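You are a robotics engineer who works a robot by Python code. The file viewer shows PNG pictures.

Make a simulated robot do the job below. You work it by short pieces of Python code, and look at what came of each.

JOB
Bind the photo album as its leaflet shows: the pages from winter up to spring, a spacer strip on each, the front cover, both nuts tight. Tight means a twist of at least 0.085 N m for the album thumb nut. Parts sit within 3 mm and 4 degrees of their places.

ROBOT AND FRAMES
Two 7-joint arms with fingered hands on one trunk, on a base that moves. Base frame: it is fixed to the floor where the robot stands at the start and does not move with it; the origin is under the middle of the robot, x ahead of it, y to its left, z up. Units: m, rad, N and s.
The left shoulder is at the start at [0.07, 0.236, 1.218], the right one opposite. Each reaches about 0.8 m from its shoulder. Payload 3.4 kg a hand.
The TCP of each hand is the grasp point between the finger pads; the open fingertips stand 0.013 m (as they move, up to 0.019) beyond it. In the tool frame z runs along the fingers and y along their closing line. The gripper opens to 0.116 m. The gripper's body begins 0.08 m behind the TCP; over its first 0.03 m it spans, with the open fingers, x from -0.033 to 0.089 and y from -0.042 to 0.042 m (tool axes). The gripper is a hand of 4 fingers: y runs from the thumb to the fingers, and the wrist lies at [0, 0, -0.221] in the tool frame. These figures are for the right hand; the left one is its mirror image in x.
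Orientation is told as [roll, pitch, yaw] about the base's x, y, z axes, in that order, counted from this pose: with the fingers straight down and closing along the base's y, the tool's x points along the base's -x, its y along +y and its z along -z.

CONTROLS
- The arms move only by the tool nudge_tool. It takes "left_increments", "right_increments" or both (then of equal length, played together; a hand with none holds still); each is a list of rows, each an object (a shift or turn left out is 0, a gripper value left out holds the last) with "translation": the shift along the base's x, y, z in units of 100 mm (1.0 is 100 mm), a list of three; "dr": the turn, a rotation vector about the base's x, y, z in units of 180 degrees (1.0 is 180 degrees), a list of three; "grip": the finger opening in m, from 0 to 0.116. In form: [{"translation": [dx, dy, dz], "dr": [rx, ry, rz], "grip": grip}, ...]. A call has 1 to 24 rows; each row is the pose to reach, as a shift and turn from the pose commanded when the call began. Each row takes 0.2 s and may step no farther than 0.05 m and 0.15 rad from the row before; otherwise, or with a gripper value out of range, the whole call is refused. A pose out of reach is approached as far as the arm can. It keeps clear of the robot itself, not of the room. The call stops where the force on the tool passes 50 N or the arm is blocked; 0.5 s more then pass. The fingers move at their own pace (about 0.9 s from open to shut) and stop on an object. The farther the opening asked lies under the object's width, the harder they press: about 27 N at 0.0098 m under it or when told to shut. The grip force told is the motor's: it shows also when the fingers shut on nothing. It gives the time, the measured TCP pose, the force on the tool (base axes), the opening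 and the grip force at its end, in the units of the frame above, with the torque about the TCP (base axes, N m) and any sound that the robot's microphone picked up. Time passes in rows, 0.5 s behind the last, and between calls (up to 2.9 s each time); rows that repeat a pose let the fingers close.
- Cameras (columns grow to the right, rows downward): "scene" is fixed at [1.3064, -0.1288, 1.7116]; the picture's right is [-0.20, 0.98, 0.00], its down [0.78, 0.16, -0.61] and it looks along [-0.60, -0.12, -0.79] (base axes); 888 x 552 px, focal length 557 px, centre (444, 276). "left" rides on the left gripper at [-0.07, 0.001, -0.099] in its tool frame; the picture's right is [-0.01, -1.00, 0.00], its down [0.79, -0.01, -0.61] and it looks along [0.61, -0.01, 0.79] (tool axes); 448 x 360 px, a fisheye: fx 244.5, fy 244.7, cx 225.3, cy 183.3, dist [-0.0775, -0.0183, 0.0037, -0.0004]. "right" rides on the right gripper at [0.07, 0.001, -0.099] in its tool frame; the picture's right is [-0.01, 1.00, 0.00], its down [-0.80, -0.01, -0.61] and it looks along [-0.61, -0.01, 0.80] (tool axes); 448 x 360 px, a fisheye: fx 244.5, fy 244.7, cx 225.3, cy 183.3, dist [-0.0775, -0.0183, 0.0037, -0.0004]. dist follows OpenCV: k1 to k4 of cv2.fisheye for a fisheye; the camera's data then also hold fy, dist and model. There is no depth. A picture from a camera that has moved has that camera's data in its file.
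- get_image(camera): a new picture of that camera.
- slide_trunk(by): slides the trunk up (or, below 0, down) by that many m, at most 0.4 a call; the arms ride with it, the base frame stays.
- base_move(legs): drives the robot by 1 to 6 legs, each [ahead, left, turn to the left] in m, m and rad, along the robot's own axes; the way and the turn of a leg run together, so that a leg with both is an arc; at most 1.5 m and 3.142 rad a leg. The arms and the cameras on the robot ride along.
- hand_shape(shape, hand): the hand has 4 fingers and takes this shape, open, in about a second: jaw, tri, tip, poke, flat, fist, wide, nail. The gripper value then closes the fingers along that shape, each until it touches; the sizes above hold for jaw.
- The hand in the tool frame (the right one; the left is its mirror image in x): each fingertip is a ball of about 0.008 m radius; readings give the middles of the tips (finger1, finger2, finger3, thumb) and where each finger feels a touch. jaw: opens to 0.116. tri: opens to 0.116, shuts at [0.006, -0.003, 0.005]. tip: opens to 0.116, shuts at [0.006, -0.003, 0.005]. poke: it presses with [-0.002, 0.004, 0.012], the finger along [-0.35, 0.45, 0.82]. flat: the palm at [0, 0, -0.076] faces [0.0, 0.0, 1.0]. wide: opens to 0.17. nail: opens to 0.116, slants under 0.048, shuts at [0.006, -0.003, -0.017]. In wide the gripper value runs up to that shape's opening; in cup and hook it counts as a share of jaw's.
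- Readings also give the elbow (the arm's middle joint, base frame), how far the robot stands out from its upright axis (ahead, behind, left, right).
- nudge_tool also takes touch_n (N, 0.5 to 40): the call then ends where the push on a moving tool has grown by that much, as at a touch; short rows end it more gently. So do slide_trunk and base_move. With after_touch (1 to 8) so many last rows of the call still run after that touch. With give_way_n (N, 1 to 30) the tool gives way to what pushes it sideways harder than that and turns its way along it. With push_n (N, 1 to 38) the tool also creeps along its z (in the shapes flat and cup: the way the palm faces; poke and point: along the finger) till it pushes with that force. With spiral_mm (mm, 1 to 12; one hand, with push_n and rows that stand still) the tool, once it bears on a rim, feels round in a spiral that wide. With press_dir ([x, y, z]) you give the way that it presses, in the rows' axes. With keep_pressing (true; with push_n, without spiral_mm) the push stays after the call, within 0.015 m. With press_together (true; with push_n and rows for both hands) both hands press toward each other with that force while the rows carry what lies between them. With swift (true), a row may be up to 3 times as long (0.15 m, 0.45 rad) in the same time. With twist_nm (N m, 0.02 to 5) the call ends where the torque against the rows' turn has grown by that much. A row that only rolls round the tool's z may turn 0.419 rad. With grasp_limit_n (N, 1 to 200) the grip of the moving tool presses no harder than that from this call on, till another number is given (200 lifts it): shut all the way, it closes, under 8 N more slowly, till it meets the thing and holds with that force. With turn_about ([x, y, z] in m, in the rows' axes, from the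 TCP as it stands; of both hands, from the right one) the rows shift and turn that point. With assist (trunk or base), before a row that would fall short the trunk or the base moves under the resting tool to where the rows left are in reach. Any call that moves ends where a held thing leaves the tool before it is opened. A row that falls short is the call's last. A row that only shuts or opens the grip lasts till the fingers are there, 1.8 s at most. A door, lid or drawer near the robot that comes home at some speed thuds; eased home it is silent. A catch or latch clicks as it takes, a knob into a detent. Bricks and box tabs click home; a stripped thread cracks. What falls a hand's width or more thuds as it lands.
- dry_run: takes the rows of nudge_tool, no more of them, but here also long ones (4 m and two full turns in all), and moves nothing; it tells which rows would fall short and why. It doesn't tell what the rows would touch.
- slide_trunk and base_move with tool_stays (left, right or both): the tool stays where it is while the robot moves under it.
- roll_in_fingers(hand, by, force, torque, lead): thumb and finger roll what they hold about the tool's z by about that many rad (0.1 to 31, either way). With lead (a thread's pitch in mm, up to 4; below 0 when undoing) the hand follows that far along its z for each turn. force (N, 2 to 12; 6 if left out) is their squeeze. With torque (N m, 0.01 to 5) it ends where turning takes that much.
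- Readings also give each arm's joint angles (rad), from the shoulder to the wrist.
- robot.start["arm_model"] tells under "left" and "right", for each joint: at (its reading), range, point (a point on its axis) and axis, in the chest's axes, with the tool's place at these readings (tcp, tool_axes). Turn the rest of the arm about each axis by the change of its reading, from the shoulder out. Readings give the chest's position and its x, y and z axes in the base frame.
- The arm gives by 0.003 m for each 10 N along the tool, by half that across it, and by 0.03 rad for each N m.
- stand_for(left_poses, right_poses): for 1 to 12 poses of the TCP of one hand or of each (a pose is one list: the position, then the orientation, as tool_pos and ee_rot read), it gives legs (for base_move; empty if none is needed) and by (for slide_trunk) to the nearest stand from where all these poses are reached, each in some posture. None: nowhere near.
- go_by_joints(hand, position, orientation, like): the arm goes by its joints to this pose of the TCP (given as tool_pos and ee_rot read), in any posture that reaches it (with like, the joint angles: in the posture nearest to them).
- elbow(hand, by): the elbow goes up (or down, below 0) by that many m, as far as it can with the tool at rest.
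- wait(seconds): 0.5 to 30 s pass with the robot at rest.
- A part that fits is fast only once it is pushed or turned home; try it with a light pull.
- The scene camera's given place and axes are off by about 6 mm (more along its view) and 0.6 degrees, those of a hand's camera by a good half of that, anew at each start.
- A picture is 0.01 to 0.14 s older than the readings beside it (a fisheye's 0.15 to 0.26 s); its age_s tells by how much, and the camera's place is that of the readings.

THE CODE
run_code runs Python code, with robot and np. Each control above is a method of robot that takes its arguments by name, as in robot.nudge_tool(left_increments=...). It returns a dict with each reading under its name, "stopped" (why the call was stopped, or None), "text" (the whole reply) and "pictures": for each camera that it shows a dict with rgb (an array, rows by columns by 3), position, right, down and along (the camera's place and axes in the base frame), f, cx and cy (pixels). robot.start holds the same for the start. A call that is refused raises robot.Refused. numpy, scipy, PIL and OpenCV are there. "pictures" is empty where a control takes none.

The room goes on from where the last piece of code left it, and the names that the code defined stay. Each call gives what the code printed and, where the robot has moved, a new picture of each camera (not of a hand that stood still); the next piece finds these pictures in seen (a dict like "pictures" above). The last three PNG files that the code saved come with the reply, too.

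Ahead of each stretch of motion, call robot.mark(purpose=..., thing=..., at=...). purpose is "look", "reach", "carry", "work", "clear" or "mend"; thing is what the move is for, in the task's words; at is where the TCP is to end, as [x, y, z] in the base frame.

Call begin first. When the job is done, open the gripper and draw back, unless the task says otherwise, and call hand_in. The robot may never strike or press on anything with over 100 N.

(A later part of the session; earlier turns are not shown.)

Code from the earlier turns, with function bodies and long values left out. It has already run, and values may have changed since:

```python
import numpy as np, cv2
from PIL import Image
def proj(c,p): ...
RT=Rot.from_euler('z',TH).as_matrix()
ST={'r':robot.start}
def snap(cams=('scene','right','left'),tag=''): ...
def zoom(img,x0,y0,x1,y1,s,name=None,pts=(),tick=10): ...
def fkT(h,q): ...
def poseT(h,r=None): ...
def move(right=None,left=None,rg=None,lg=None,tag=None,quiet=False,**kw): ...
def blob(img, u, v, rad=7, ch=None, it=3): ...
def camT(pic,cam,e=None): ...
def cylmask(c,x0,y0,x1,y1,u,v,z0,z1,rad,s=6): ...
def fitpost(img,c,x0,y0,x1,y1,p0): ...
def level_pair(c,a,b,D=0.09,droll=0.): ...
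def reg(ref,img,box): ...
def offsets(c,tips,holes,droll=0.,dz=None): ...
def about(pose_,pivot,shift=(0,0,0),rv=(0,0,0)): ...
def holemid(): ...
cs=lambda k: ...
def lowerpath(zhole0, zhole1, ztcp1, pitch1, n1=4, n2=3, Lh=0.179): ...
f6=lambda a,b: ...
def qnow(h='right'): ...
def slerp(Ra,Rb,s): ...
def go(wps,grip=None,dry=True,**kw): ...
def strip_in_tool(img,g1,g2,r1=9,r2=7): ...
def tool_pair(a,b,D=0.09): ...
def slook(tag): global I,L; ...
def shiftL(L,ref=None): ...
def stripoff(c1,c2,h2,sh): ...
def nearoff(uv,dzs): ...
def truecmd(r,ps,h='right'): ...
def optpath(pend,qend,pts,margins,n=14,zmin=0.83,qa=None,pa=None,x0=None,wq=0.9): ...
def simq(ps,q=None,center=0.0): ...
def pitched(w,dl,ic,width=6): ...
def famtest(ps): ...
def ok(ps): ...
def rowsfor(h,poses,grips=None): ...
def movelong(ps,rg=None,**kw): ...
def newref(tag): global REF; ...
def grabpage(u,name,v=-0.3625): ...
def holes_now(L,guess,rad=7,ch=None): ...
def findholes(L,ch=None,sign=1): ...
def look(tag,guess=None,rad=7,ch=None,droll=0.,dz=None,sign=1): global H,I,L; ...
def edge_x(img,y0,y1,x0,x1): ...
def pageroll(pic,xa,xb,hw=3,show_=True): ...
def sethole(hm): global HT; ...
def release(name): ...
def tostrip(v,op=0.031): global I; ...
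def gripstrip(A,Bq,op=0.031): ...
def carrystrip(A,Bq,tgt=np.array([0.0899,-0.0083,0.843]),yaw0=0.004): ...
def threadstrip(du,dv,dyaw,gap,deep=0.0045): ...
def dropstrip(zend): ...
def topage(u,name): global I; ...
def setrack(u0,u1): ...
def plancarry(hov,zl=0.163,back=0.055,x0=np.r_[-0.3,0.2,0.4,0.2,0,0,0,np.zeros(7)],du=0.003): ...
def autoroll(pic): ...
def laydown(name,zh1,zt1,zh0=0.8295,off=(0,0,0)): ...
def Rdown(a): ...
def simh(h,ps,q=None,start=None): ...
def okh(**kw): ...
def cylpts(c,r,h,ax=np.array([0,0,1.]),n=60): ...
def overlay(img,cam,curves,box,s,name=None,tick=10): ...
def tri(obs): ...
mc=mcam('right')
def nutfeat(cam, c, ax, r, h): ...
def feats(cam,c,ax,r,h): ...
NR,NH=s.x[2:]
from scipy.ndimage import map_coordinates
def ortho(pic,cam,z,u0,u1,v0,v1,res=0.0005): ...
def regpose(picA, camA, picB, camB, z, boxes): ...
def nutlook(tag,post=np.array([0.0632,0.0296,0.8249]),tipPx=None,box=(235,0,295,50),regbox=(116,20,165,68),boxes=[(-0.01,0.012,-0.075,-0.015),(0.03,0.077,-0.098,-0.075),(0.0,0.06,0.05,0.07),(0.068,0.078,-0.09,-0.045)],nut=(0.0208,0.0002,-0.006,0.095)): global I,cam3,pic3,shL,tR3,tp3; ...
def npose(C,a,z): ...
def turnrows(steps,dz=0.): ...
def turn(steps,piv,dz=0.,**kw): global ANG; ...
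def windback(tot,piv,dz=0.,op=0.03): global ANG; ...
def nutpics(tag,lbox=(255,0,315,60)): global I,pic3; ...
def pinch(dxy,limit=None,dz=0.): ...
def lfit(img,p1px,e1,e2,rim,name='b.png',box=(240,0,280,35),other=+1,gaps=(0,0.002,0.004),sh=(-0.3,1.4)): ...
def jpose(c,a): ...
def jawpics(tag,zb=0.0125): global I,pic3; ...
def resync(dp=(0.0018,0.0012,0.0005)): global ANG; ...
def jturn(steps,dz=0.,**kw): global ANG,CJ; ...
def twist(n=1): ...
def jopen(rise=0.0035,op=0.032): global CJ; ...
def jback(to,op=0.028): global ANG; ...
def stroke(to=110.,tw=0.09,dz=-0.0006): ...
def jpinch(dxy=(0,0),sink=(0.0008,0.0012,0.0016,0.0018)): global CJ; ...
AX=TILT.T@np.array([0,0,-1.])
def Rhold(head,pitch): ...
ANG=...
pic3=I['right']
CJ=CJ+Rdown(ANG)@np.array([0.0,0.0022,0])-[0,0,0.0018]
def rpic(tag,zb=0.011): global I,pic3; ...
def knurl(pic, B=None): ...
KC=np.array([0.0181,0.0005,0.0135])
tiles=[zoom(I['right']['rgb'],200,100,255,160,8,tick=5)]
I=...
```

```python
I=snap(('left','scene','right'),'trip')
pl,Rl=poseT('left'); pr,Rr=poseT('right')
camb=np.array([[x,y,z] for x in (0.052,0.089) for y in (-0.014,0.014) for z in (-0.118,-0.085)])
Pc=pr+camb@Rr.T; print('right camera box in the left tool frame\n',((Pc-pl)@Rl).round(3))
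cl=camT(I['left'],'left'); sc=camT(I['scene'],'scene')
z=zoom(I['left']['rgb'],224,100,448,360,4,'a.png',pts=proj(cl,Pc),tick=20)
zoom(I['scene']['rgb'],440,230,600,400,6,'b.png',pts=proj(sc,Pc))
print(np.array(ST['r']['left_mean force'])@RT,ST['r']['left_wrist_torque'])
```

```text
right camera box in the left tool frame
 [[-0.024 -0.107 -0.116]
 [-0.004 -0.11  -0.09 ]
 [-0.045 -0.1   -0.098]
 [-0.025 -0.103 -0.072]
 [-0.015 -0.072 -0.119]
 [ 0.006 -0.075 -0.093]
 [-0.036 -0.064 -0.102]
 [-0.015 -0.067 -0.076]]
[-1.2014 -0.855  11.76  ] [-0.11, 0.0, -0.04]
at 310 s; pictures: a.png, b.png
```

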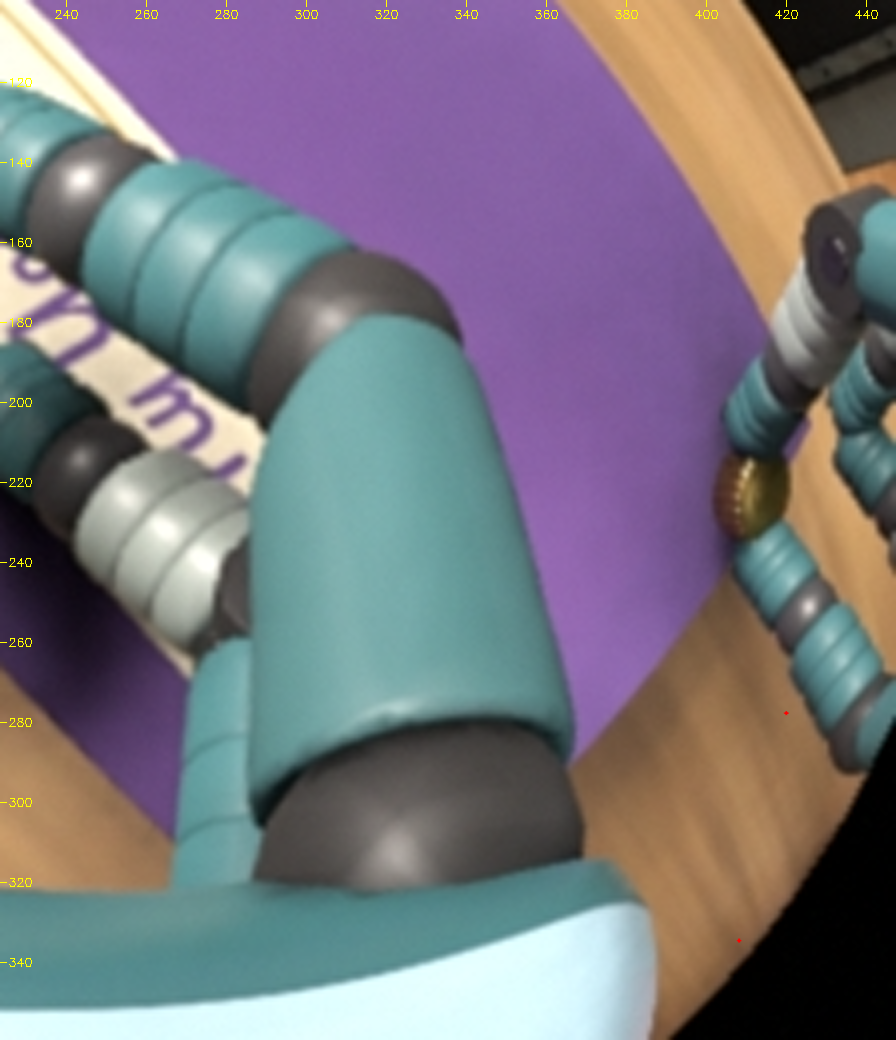

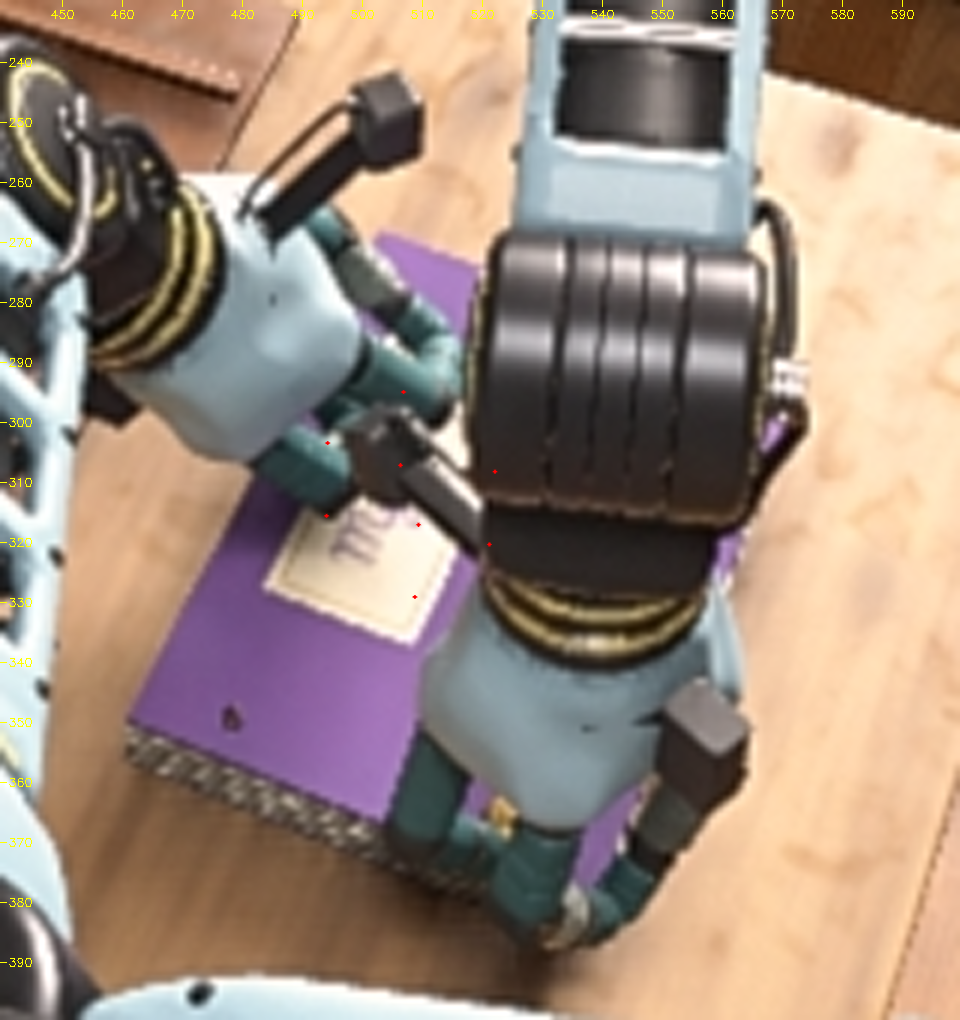

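```python
tiles=[zoom(I['right']['rgb'],200,100,255,160,8,tick=5)]
for k in range(3):
    r=jturn([3.0])
    m=twist(1); I=snap(('right',),'step'); tiles.append(zoom(I['right']['rgb'],200,100,255,160,8,tick=5))
    tc=ST['r'].get('right_touch')
    if m>0.11 or r['stopped'] or tc is None or abs(0.5*(tc[0][0]+tc[3][0])-0.019)>0.003: break
Image.fromarray(np.hstack(tiles)).save('a.png')
```

```text
t 310.6 stopped None
right pos [0.0761 0.0621 0.8403] err mm [2.1 3.  0.5] rot err [0.0085 0.0043 0.0124] F [ 2.2 -0.   1.1] M [-0.03  -0.048  0.15 ] w 0.0091 gf 26.9 
   q [1.054, 0.375, -1.719, 2.14, -2.089, 1.504, 0.759] elbow [-0.234 -0.001  1.082] chest z 1.216
  * left_still pressing with 12
  * right_touch [[0.0202, 0.0092, 0.0053], None, None, [0.0199, -0.0119, 0.0069]]
  * right joints allow a turn about the tool's z of [2.793, -4.014]
turned 3.0 ANG 239.1 [[0.0195, 0.013, 0.0033], [-0.0186, 0.0043, 0.0044], [-0.019, -0.0054, 0.0027], [0.0178, -0.0141, 0.0038]]
F [1.95 0.03 0.68] Mz tcp [0.18] M at nut [-0.026 -0.015  0.149] gf 26.9 touch [[0.0202, 0.0086, 0.0045], None, None, [0.0192, -0.0122, 0.0068]]
at 311 s; pictures: scene, a.png
```

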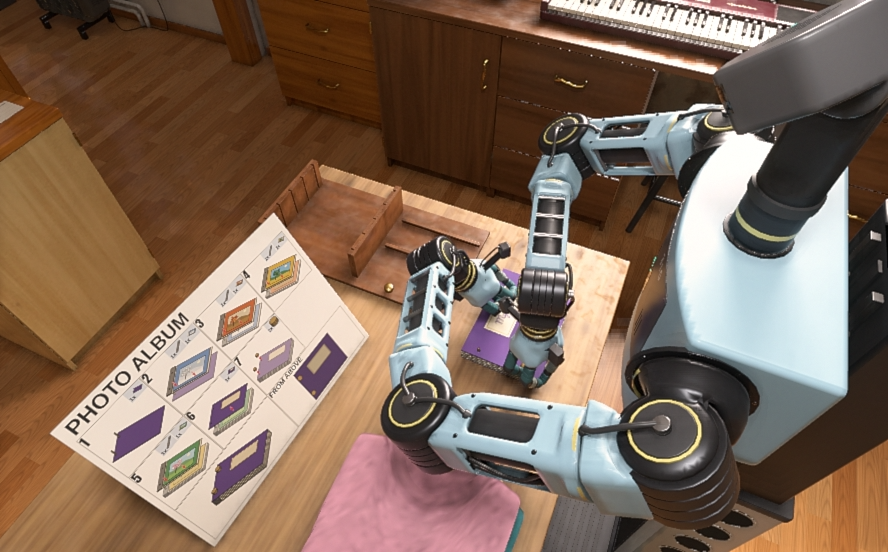

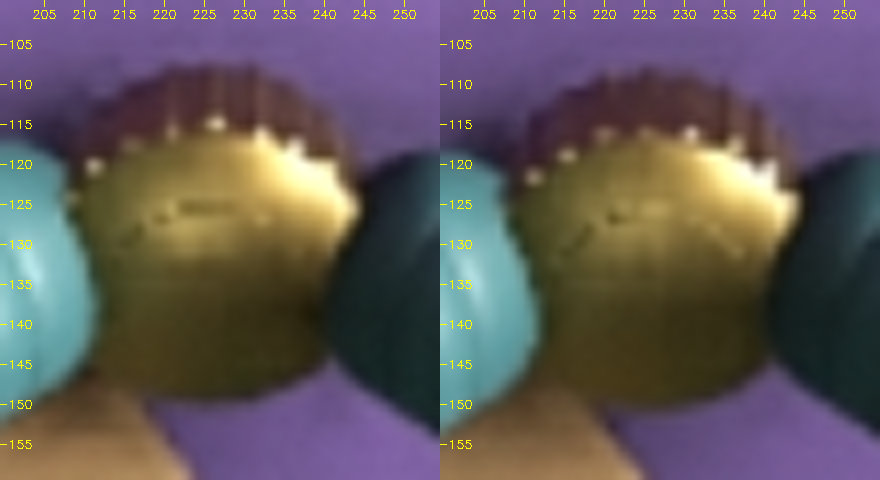

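```python
CJ=CJ+Rdown(ANG)@np.array([0.0005,0,0])
ps=[jpose(CJ+[0,0,z],ANG+a) for z,a in ((0.0002,3),(0.0005,3),(0.0018,3),(0.0034,3))]
r=move(right=ps,rg=[0.03]*4); CJ=CJ+[0,0,0.0034]; ANG+=3; print(r['right_fingertips'])
f=np.array(r['right_fingertips'])
if f[0,1]>0.019 and f[3,1]<-0.019 and not r.get('right_touch'):
    r=jturn([7,8.4,8.4,6]); 
rpic('regrip',zb=0.0125)
zoom(I['left']['rgb'],380,190,448,260,12,'b.png',tick=5)
```

```text
t 312.4 stopped None
right pos [0.0747 0.0616 0.843 ] err mm [ 1.8  2.5 -0.2] rot err [ 0.0092  0.0064 -0.0008] F [ 0.3  0.5 -0.5] M [-0.024  0.015  0.01 ] w 0.0312 gf 0.0 
   q [1.065, 0.375, -1.717, 2.145, -2.075, 1.508, 0.723] elbow [-0.236 -0.     1.084] chest z 1.216
  * left_still pressing with 12
  * right joints allow a turn about the tool's z of [2.793, -3.84]
[[0.0198, 0.0246, 0.0039], [-0.0185, 0.0212, 0.0045], [-0.0186, -0.0221, 0.0054], [0.0178, -0.024, 0.0047]]
t 313.8 stopped None
right pos [0.0818 0.0551 0.8442] err mm [1.9 2.4 1. ] rot err [ 0.0139  0.0003 -0.0015] F [1.4 0.2 0. ] M [-0.012  0.008  0.03 ] w 0.0307 gf 0.0 
   q [0.976, 0.391, -1.646, 2.145, -2.155, 1.541, 1.197] elbow [-0.237  0.008  1.066] chest z 1.216
  * left_still pressing with 12
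  * right joints allow a turn about the tool's z of [2.269, -4.538]
turned 29.8 ANG 212.3 [[0.0189, 0.0231, 0.0039], [-0.019, 0.0225, 0.0039], [-0.0186, -0.0221, 0.0054], [0.0178, -0.024, 0.0047]]
at 314 s; pictures: scene, right, a.png, b.png
```

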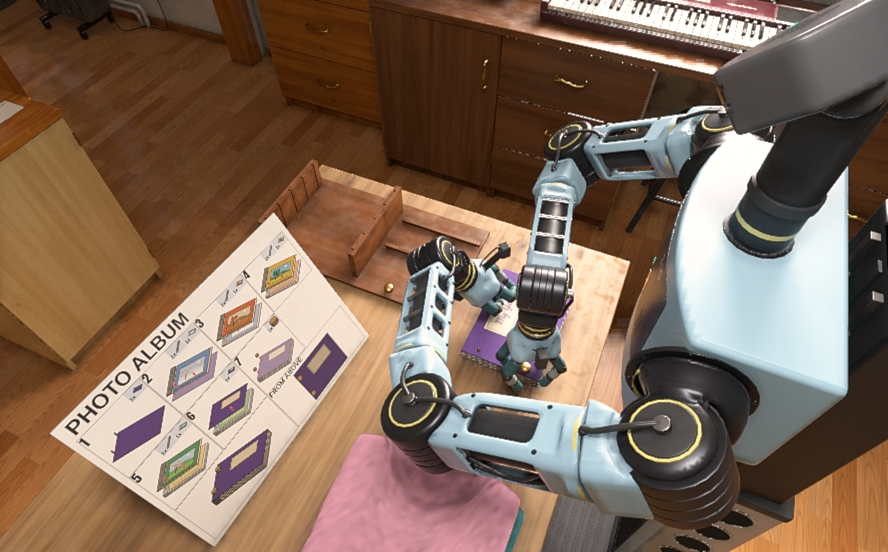

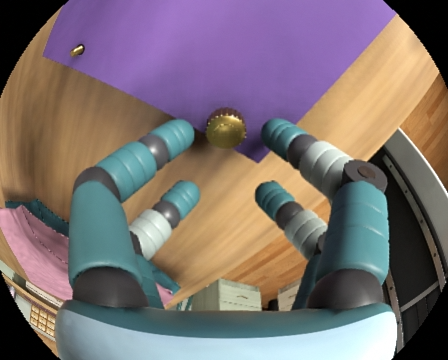

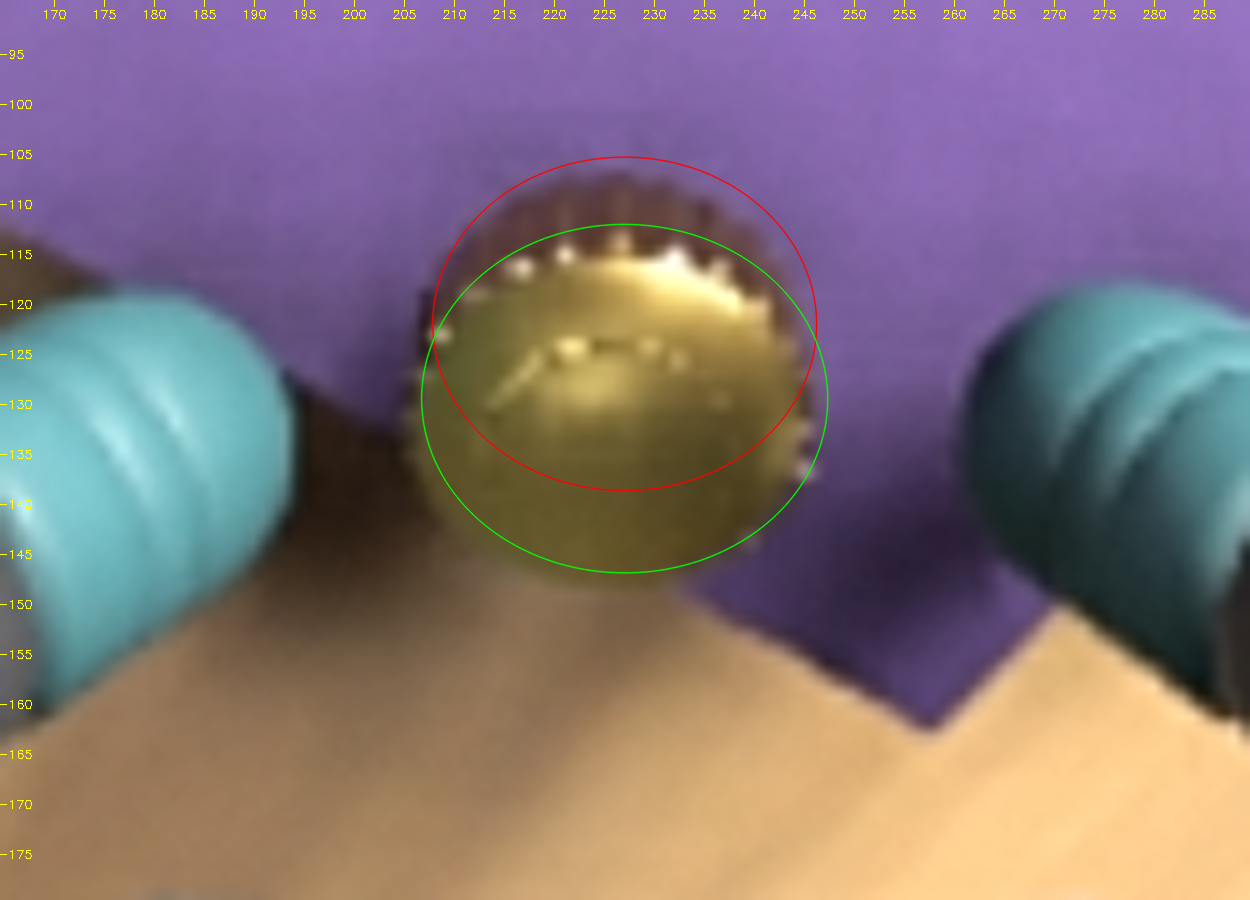

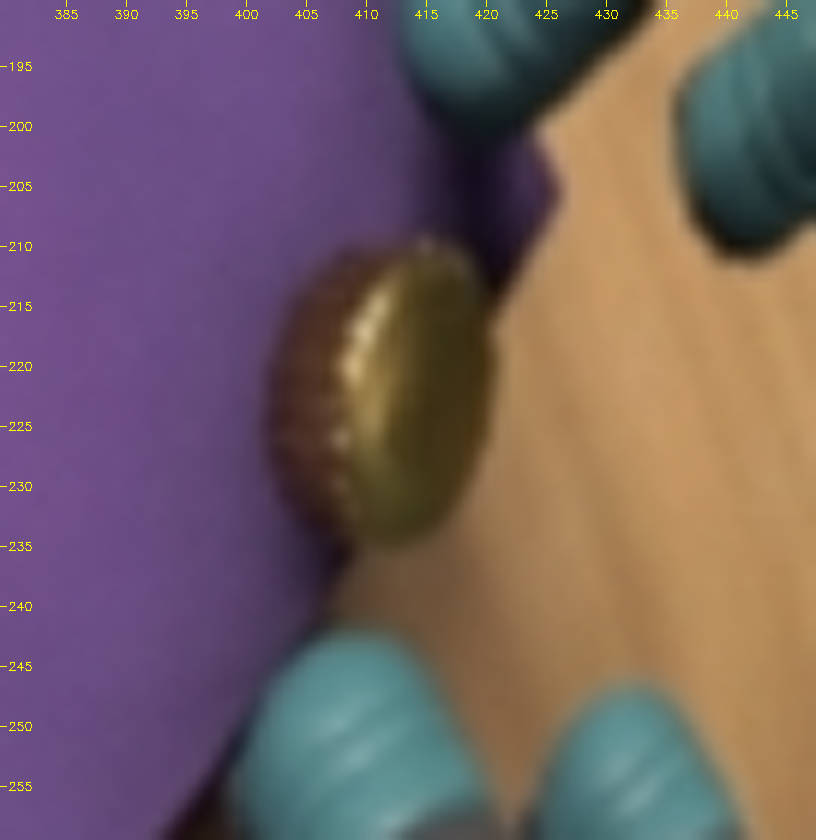

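```python
r=jpinch((0,-0.0003),sink=(0.0011,0.0014,0.0016,0.0018))
I=snap(('right',),'step'); tiles=[zoom(I['right']['rgb'],200,100,255,160,7,tick=5)]
if not r['stopped']:
  for k in range(2):
    r=jturn([3.5])
    m=twist(1); I=snap(('right',),'step'); tiles.append(zoom(I['right']['rgb'],200,100,255,160,7,tick=5))
    tc=ST['r'].get('right_touch')
    if m>0.11 or r['stopped'] or tc is None or abs(0.5*(tc[0][0]+tc[3][0])-0.019)>0.003: break
Image.fromarray(np.hstack(tiles)).save('a.png')
```

```text
t 315.1 stopped None
right pos [0.0809 0.0544 0.8431] err mm [0.9 2.  1.7] rot err [0.0089 0.0008 0.0041] F [ 0.9 -0.2  1.5] M [-0.026  0.025  0.01 ] w 0.0108 gf 0.0 
   q [0.976, 0.391, -1.649, 2.145, -2.157, 1.539, 1.196] elbow [-0.236  0.01   1.065] chest z 1.216
  * left_still pressing with 12
  * right_touch [None, None, None, [0.0224, -0.014, 0.0103]]
  * right joints allow a turn about the tool's z of [2.443, -4.538]
[[0.0188, 0.0167, 0.0046], [-0.0191, 0.0091, 0.0041], [-0.0197, -0.0057, 0.0051], [0.0191, -0.0173, 0.0053]]
t 316.1 stopped None
right pos [0.0815 0.0538 0.841 ] err mm [ 0.9  2.4 -0.4] rot err [ 0.0139 -0.0004  0.0086] F [-0.1 -0.9  0.5] M [ 0.019 -0.037  0.09 ] w 0.0109 gf 26.8 
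   q [0.963, 0.391, -1.641, 2.142, -2.168, 1.543, 1.244] elbow [-0.236  0.008  1.066] chest z 1.216
  * left_still pressing with 12
  * right_touch [[0.0184, 0.0092, 0.0039], None, None, [0.0187, -0.0094, 0.0035]]
  * right joints allow a turn about the tool's z of [2.269, -4.538]
turned 3.5 ANG 208.8 [[0.0189, 0.0137, 0.0039], [-0.0184, 0.0055, 0.0043], [-0.0195, -0.0026, 0.0039], [0.0187, -0.0128, 0.0025]]
F [-0.67 -1.95 -0.16] Mz tcp [0.03] M at nut [-0.01   0.036  0.004] gf 26.6 touch [[0.018, 0.0088, 0.0048], None, None, [0.0187, -0.0091, 0.0029]]
t 317.1 stopped None
right pos [0.0823 0.0528 0.8429] err mm [1.2 2.3 1.5] rot err [0.0108 0.005  0.0106] F [ 0.6 -1.3  0.7] M [ 0.04  -0.042  0.03 ] w 0.0109 gf 27.0 
   q [0.956, 0.387, -1.635, 2.14, -2.178, 1.555, 1.302] elbow [-0.237  0.012  1.062] chest z 1.2153
  * left_still pressing with 12
  * right_touch [[0.0176, 0.0084, 0.0035], None, None, [0.019, -0.0091, 0.0032]]
  * right joints allow a turn about the tool's z of [2.269, -4.538]
turned 3.5 ANG 205.3 [[0.0189, 0.0137, 0.0039], [-0.0184, 0.0055, 0.0043], [-0.0195, -0.0026, 0.0039], [0.0182, -0.0155, 0.0035]]
F [ 0.7  -1.36 -0.11] Mz tcp [0.04] M at nut [ 0.042 -0.017  0.012] gf 27.5 touch [[0.0176, 0.0095, 0.0038], None, None, [0.0193, -0.0093, 0.0026]]
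at 318 s; pictures: scene, right, a.png
```

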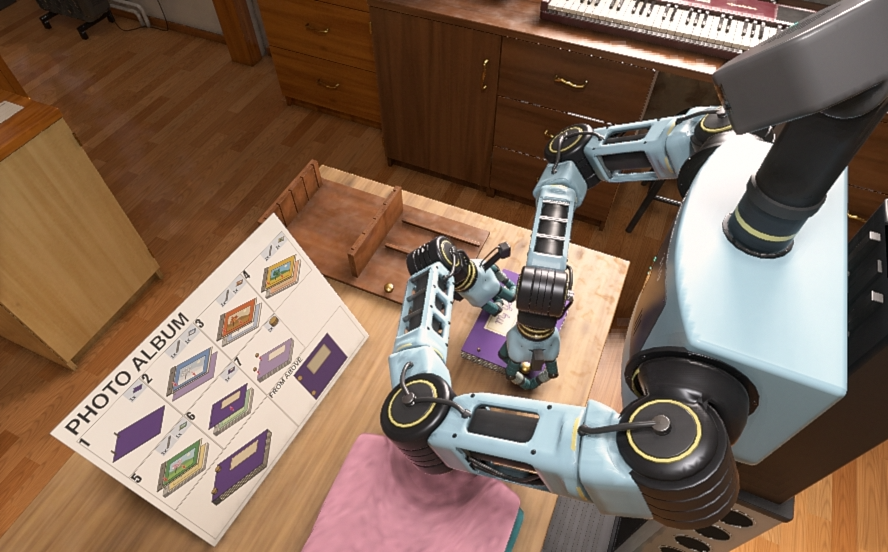

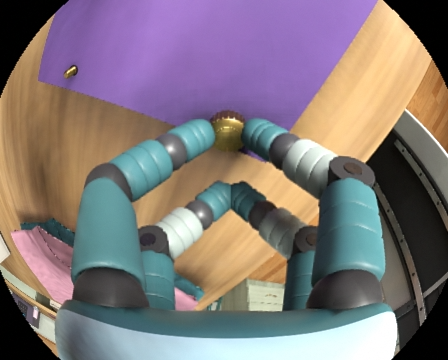

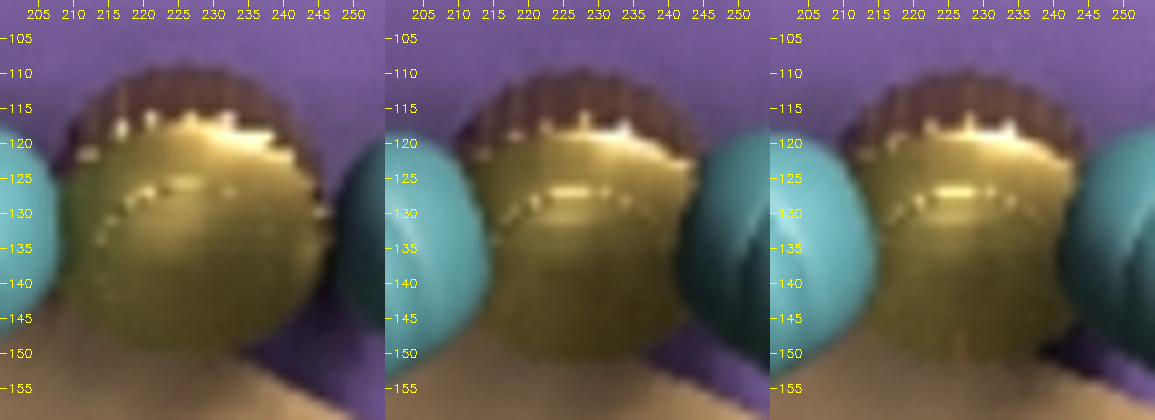

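```python
r=jturn([4]+[8.4]*10+[6],twist_nm=0.1,dz=0)
m=twist(1); rpic('turn5',zb=0.0115)
```

```text
t 320.5 stopped None
right pos [0.0731 0.0288 0.8479] err mm [1.9 3.4 6.5] rot err [ 0.0041 -0.008   0.003 ] F [-0.   1.1 11.5] M [0.227 0.041 0.03 ] w 0.0092 gf 27.5 
   q [0.634, 0.374, -1.372, 2.157, -2.494, 1.806, 2.744] elbow [-0.233  0.066  1.008] chest z 1.2156
  * left_still pressing with 12
  * right_touch [[0.0207, 0.0065, 0.0076], None, None, [0.0166, -0.0077, 0.0093]]
  * right joints allow a turn about the tool's z of [0.524, -6.283]
turned 94.0 ANG 111.3 [[0.0189, 0.008, 0.0016], [-0.0184, 0.0055, 0.0043], [-0.0195, -0.0026, 0.0039], [0.0185, -0.0087, 0.0013]]
F [ 0.12  1.35 12.12] Mz tcp [0.] M at nut [ 0.016 -0.059  0.011] gf 26.8 touch [[0.019, 0.0064, 0.0079], None, None, [0.0167, -0.0085, 0.0092]]
at 321 s; pictures: scene, right, a.png
```

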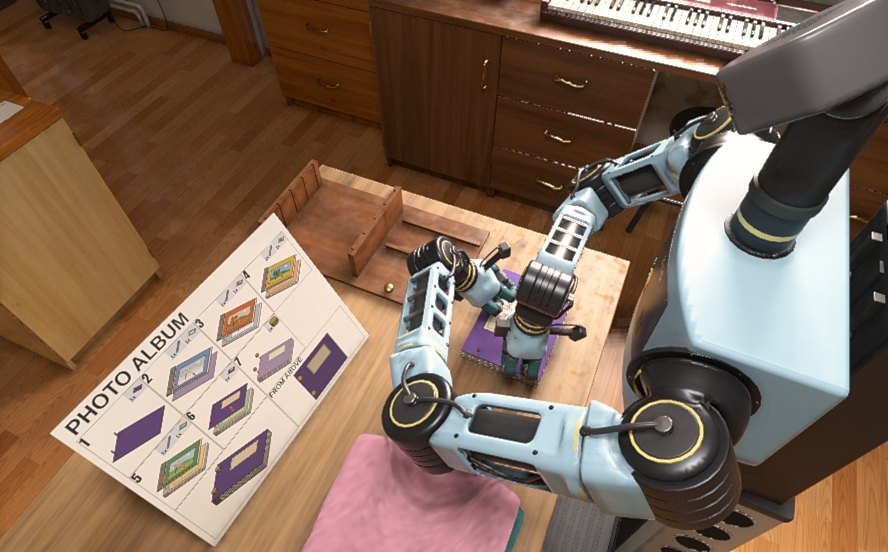

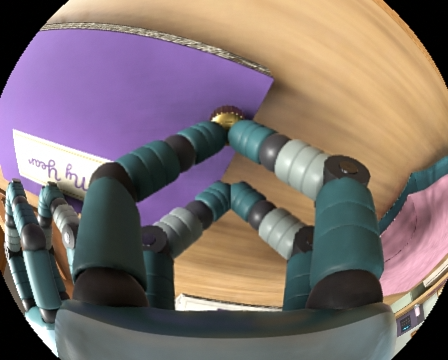

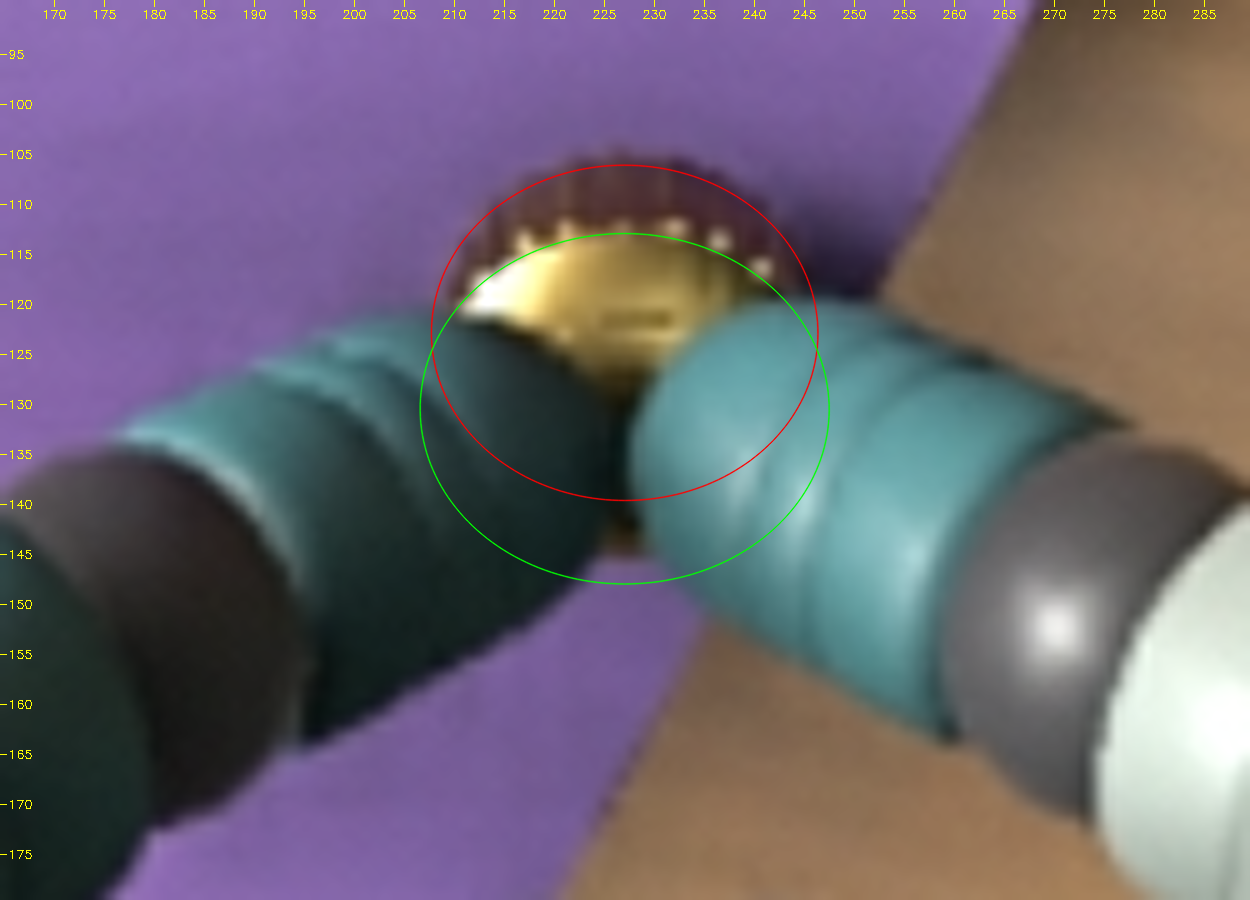

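```python
ps=[jpose(CJ+[0,0,z],ANG) for z in (0.003,0.004,0.004,0.0035)]
r=move(right=ps,rg=[0.032]*4); CJ=CJ+[0,0,0.0035]; print(r['right_fingertips'])
f=np.array(r['right_fingertips'])
if f[0,1]>0.019 and f[3,1]<-0.019 and not r.get('right_touch'):
    r=jback(402.)
rpic('regrip2',zb=0.0125)
zoom(I['left']['rgb'],380,190,448,260,12,'b.png',tick=5)
```

```text
t 322.2 stopped None
right pos [0.0728 0.0279 0.8453] err mm [1.6 2.5 0.4] rot err [-0.0011 -0.0111  0.0051] F [-0.4 -0.1 -0.3] M [-0.004  0.02  -0.02 ] w 0.0333 gf 0.1 
   q [0.646, 0.379, -1.389, 2.159, -2.492, 1.794, 2.754] elbow [-0.235  0.065  1.008] chest z 1.2164
  * left_still pressing with 12
  * right joints allow a turn about the tool's z of [0.524, -6.283]
[[0.0191, 0.0246, 0.0046], [-0.0184, 0.0227, 0.0035], [-0.0187, -0.0236, 0.0045], [0.0181, -0.0248, 0.0047]]
t 325.7 stopped None
right pos [0.0532 0.0329 0.8445] err mm [ 2.4  2.6 -0.4] rot err [-0.0074 -0.0052  0.007 ] F [ 0.2 -0.4 -0.1] M [-0.009  0.039  0.04 ] w 0.0264 gf 0.0 
   q [1.485, 0.255, -2.037, 2.161, -1.965, 1.299, -1.881] elbow [-0.205 -0.041  1.18 ] chest z 1.2164
  * left_still pressing with 12
  * right joints allow a turn about the tool's z of [5.411, -1.222]
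[[0.0196, 0.0222, 0.0054], [-0.0191, 0.0223, 0.0057], [-0.0192, -0.0222, 0.0043], [0.0172, -0.0231, 0.0048]]
at 326 s; pictures: scene, right, a.png, b.png
```

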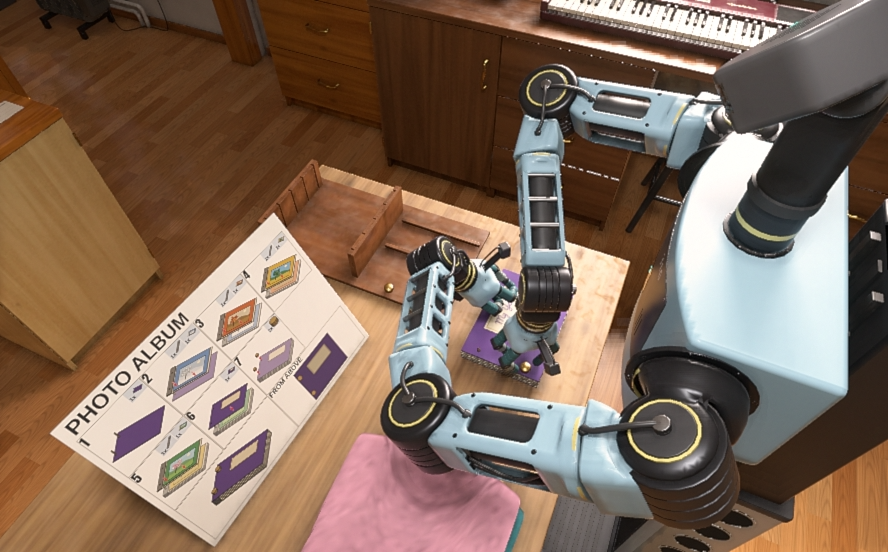

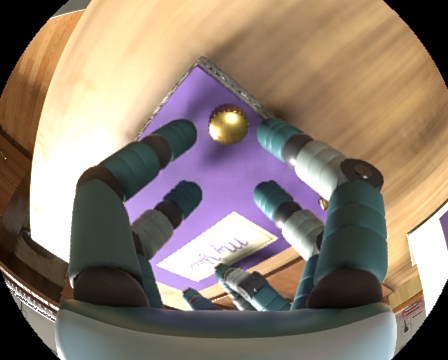

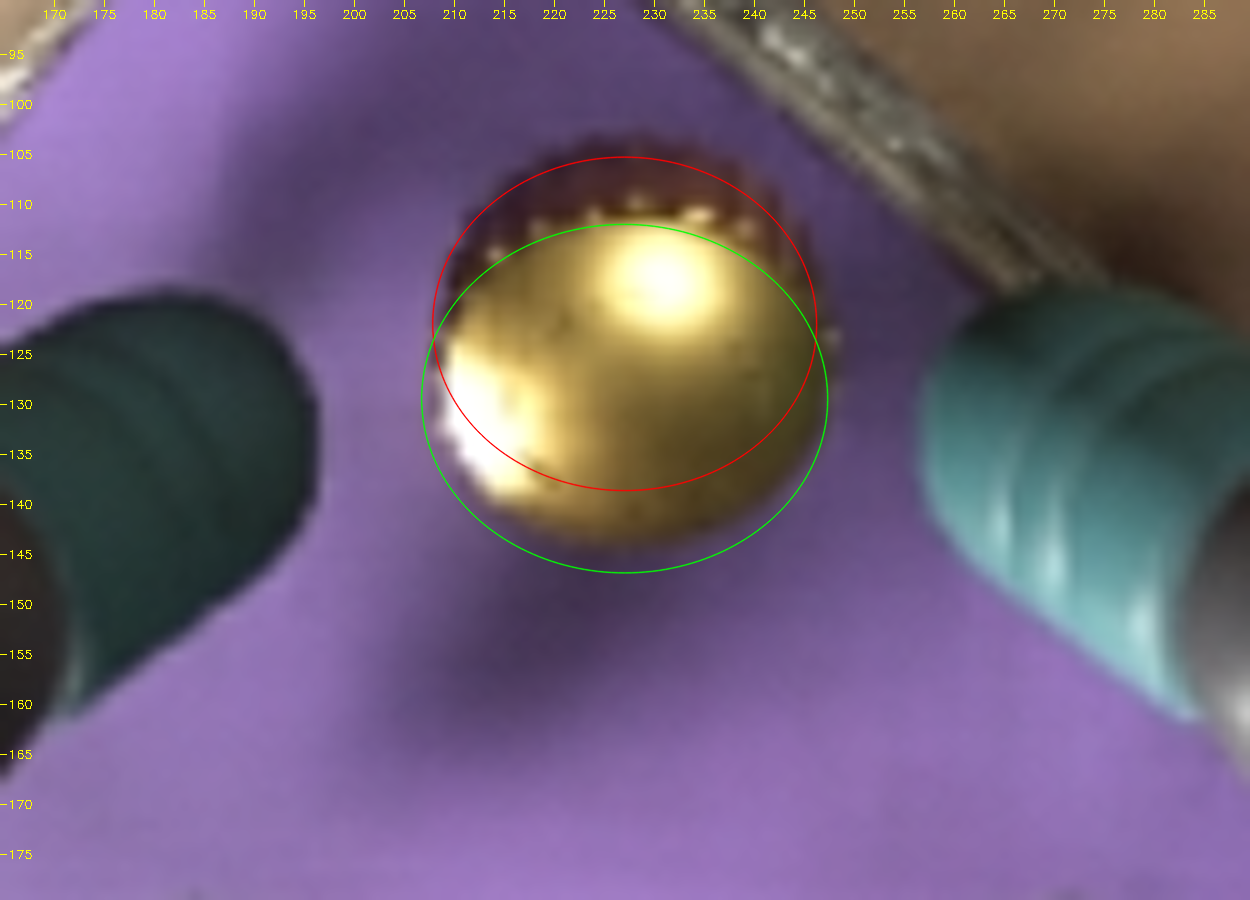

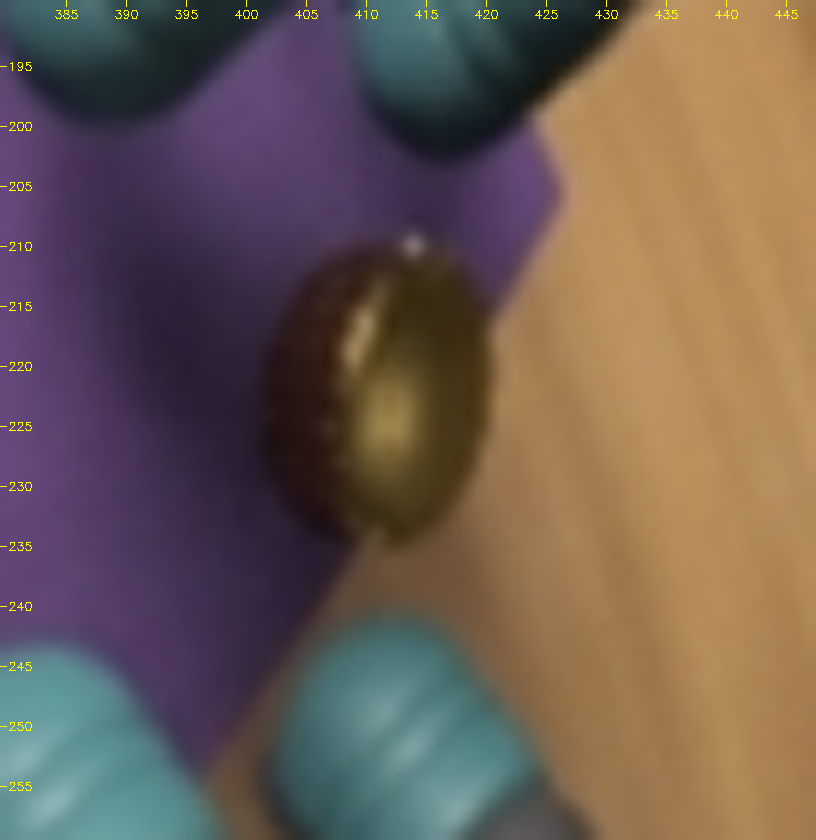

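```python
CJ=CJ+Rdown(ANG)@np.array([0.0006,0.0002,0])
ps=[jpose(CJ+[0,0,z],ANG-a) for z,a in ((0,7),(0,15),(-0.001,21),(-0.0023,24))]
r=move(right=ps); ANG-=24; CJ=CJ-[0,0,0.0023]; print(r['right_fingertips'])
rpic('regrip3',zb=0.0115); Image.open('a.png').save('b.png')
r=jpinch((0,0),sink=(0.0002,0.0006,0.0012,0.0017,0.0017))
rpic('regrip4',zb=0.0105)
```

```text
t 326.9 stopped None
right pos [0.0487 0.0404 0.8438] err mm [1.2 3.2 1.2] rot err [-0.0038 -0.0043  0.0055] F [-0.4  0.1  0.7] M [-0.026  0.025  0.02 ] w 0.0264 gf 0.0 
   q [1.424, 0.274, -1.998, 2.154, -1.963, 1.354, -1.492] elbow [-0.207 -0.039  1.164] chest z 1.2164
  * left_still pressing with 12
  * right joints allow a turn about the tool's z of [5.061, -1.571]
[[0.0196, 0.0222, 0.0054], [-0.0191, 0.0223, 0.0057], [-0.0192, -0.0222, 0.0043], [0.0172, -0.0231, 0.0048]]
t 328.7 stopped None
right pos [0.0476 0.0404 0.8427] err mm [0.1 3.2 1.8] rot err [-0.0064 -0.0062  0.0067] F [-2.9  0.2  1.3] M [-0.024  0.015  0.03 ] w 0.0095 gf 27.0 
   q [1.422, 0.278, -2.004, 2.155, -1.969, 1.353, -1.491] elbow [-0.209 -0.037  1.167] chest z 1.2159
  * left_still pressing with 12
  * right_touch [[0.0202, 0.0094, 0.0054], None, None, [0.019, -0.0081, 0.0032]]
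  * right joints allow a turn about the tool's z of [5.061, -1.571]
[[0.0186, 0.0139, 0.005], [-0.0187, 0.0061, 0.0028], [-0.0201, -0.0035, 0.0028], [0.0187, -0.0131, 0.0032]]
at 329 s; pictures: scene, right, b.png, a.png
```

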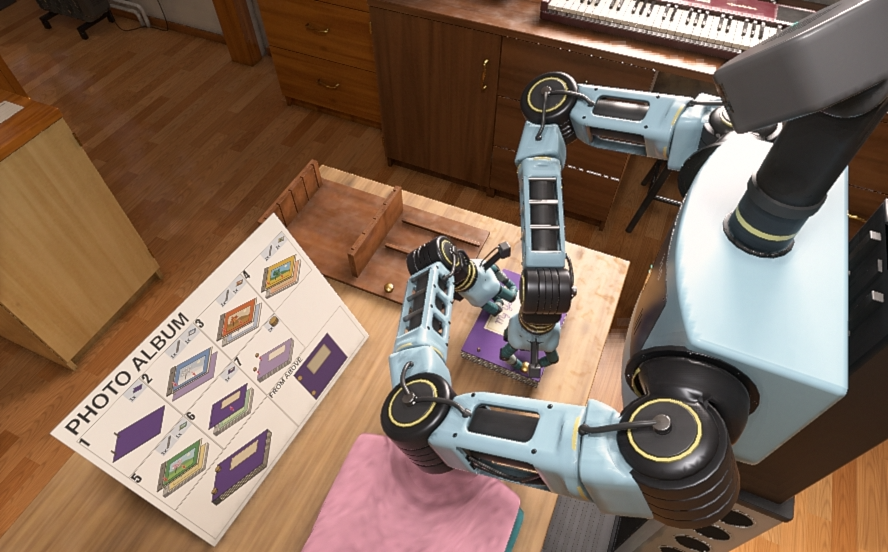

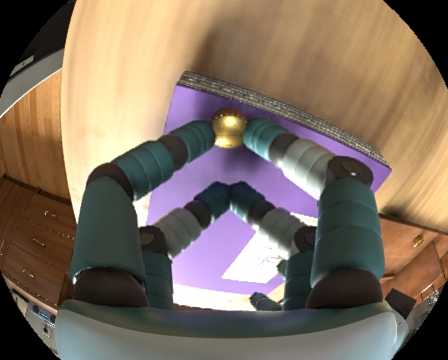

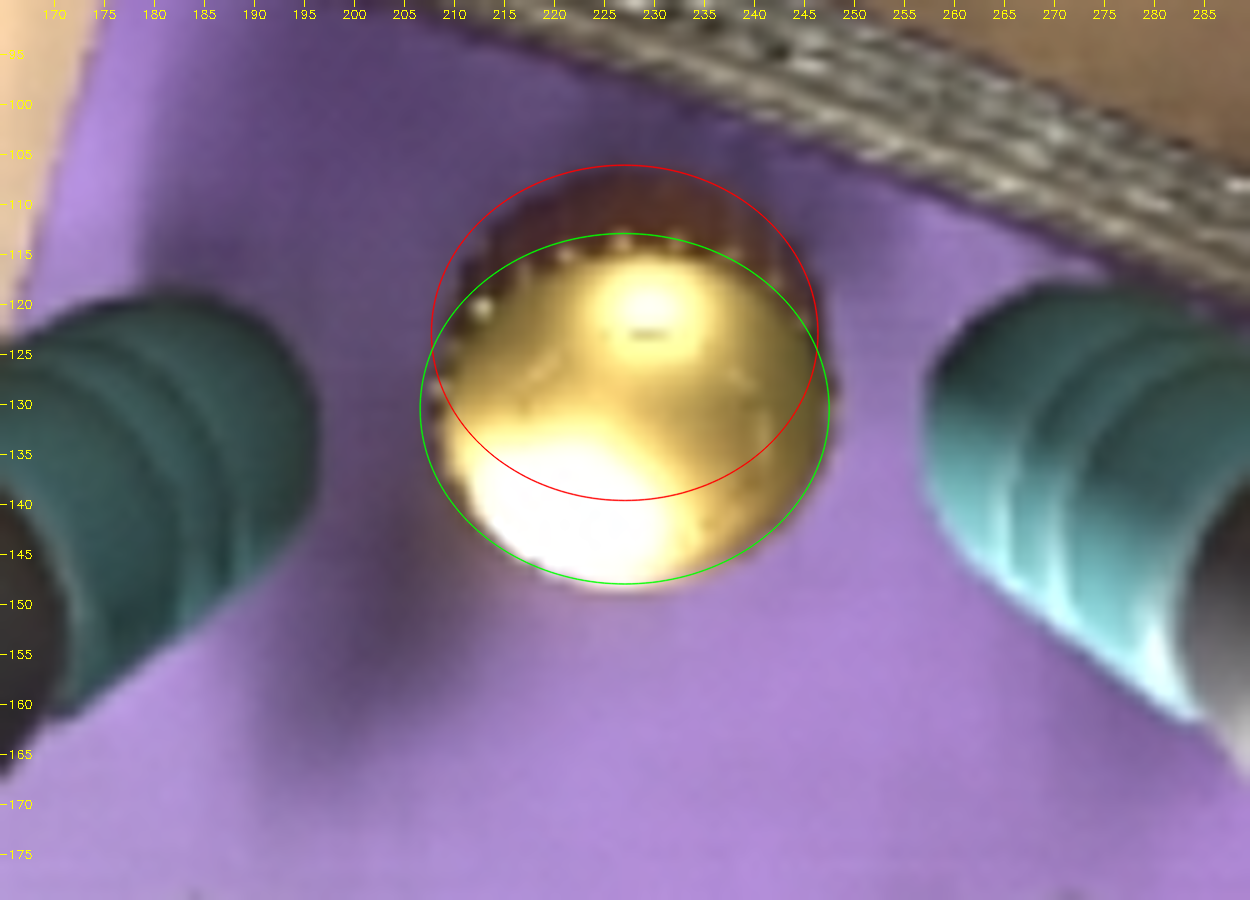

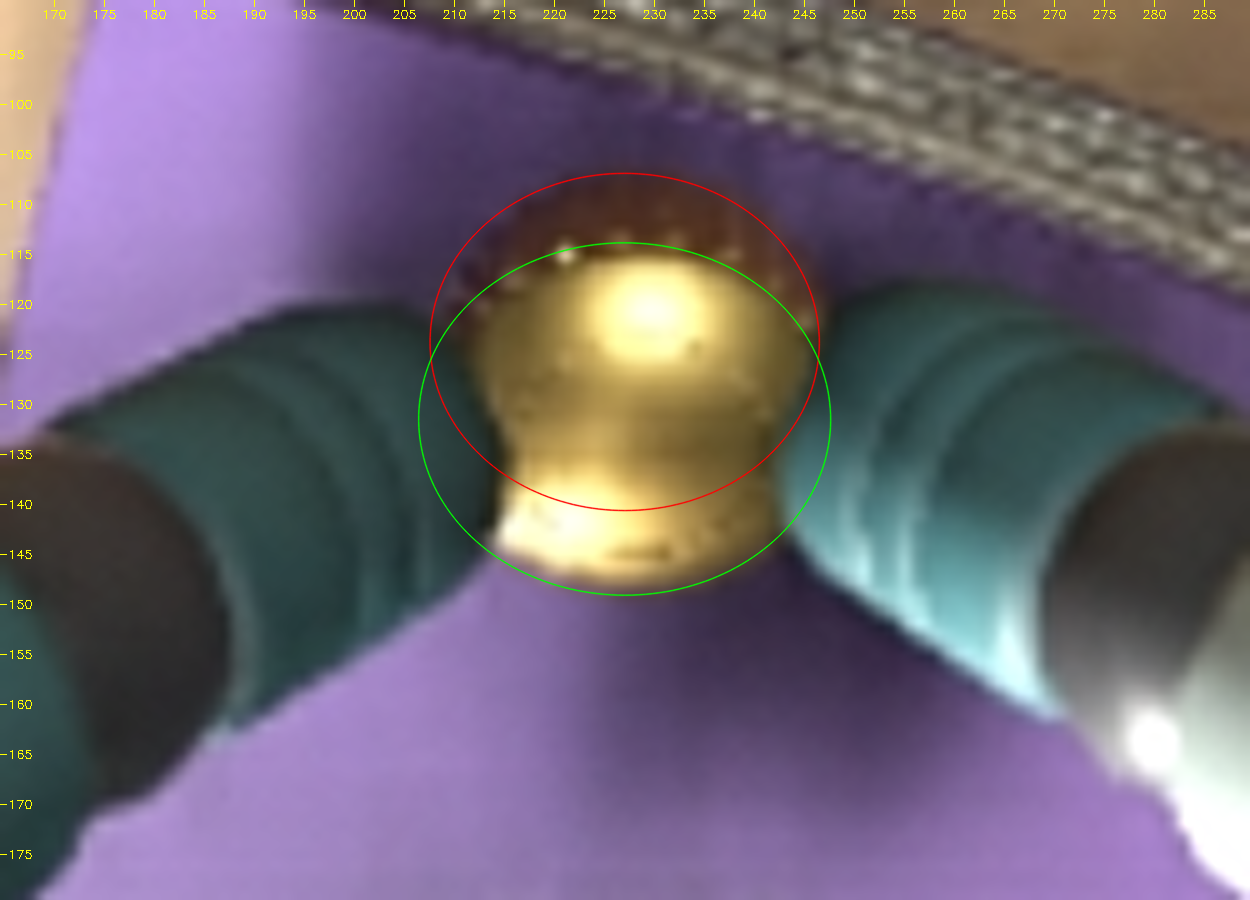

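```python
tiles=[zoom(pic3['rgb'],200,100,255,160,7,tick=5)]
for k in range(2):
    r=jturn([2.5,3.0],dz=-0.0012 if k==0 else 0)
    m=twist(1); I=snap(('right',),'step'); tiles.append(zoom(I['right']['rgb'],200,100,255,160,7,tick=5))
    tc=ST['r'].get('right_touch')
    if m>0.11 or r['stopped'] or tc is None or abs(0.5*(tc[0][0]+tc[3][0])-0.019)>0.003: break
Image.fromarray(np.hstack(tiles)).save('a.png')
```

```text
t 329.5 stopped None
right pos [0.0473 0.0419 0.8414] err mm [0.3 3.1 1.7] rot err [-0.0093 -0.004   0.0119] F [-3.3  1.3  2.9] M [-0.041 -0.091  0.06 ] w 0.0095 gf 26.8 
   q [1.408, 0.281, -1.995, 2.154, -1.972, 1.363, -1.405] elbow [-0.211 -0.038  1.161] chest z 1.2159
  * left_still pressing with 12
  * right_touch [[0.0197, 0.0104, 0.0049], None, None, [0.0191, -0.0081, 0.0028]]
  * right joints allow a turn about the tool's z of [4.887, -1.745]
turned 5.5 ANG 372.5 [[0.0187, 0.0141, 0.0037], [-0.0187, 0.0061, 0.0028], [-0.0201, -0.0035, 0.0028], [0.0187, -0.0131, 0.0032]]
F [-3.13  0.64  3.5 ] Mz tcp [0.06] M at nut [-0.111 -0.036  0.036] gf 27.2 touch [[0.02, 0.0102, 0.0056], None, None, [0.0192, -0.0083, 0.003]]
t 331.0 stopped None
right pos [0.0474 0.0434 0.8418] err mm [0.7 2.8 2.1] rot err [-0.0099 -0.0011  0.0077] F [-3.3  1.   4.5] M [-0.051 -0.093  0.09 ] w 0.0095 gf 26.9 
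   q [1.395, 0.283, -1.984, 2.152, -1.969, 1.377, -1.311] elbow [-0.21  -0.036  1.157] chest z 1.2157
  * left_still pressing with 12
  * right_touch [[0.0197, 0.0098, 0.0064], None, None, [0.0191, -0.0079, 0.0035]]
  * right joints allow a turn about the tool's z of [4.712, -1.745]
turned 5.5 ANG 367.0 [[0.0187, 0.0141, 0.0037], [-0.0187, 0.0061, 0.0028], [-0.0201, -0.0035, 0.0028], [0.0187, -0.0131, 0.0032]]
F [-3.79  0.84  3.85] Mz tcp [0.07] M at nut [-0.088 -0.027  0.046] gf 26.6 touch [[0.0204, 0.0106, 0.0054], None, None, [0.0192, -0.0091, 0.003]]
at 332 s; pictures: scene, right, a.png
```

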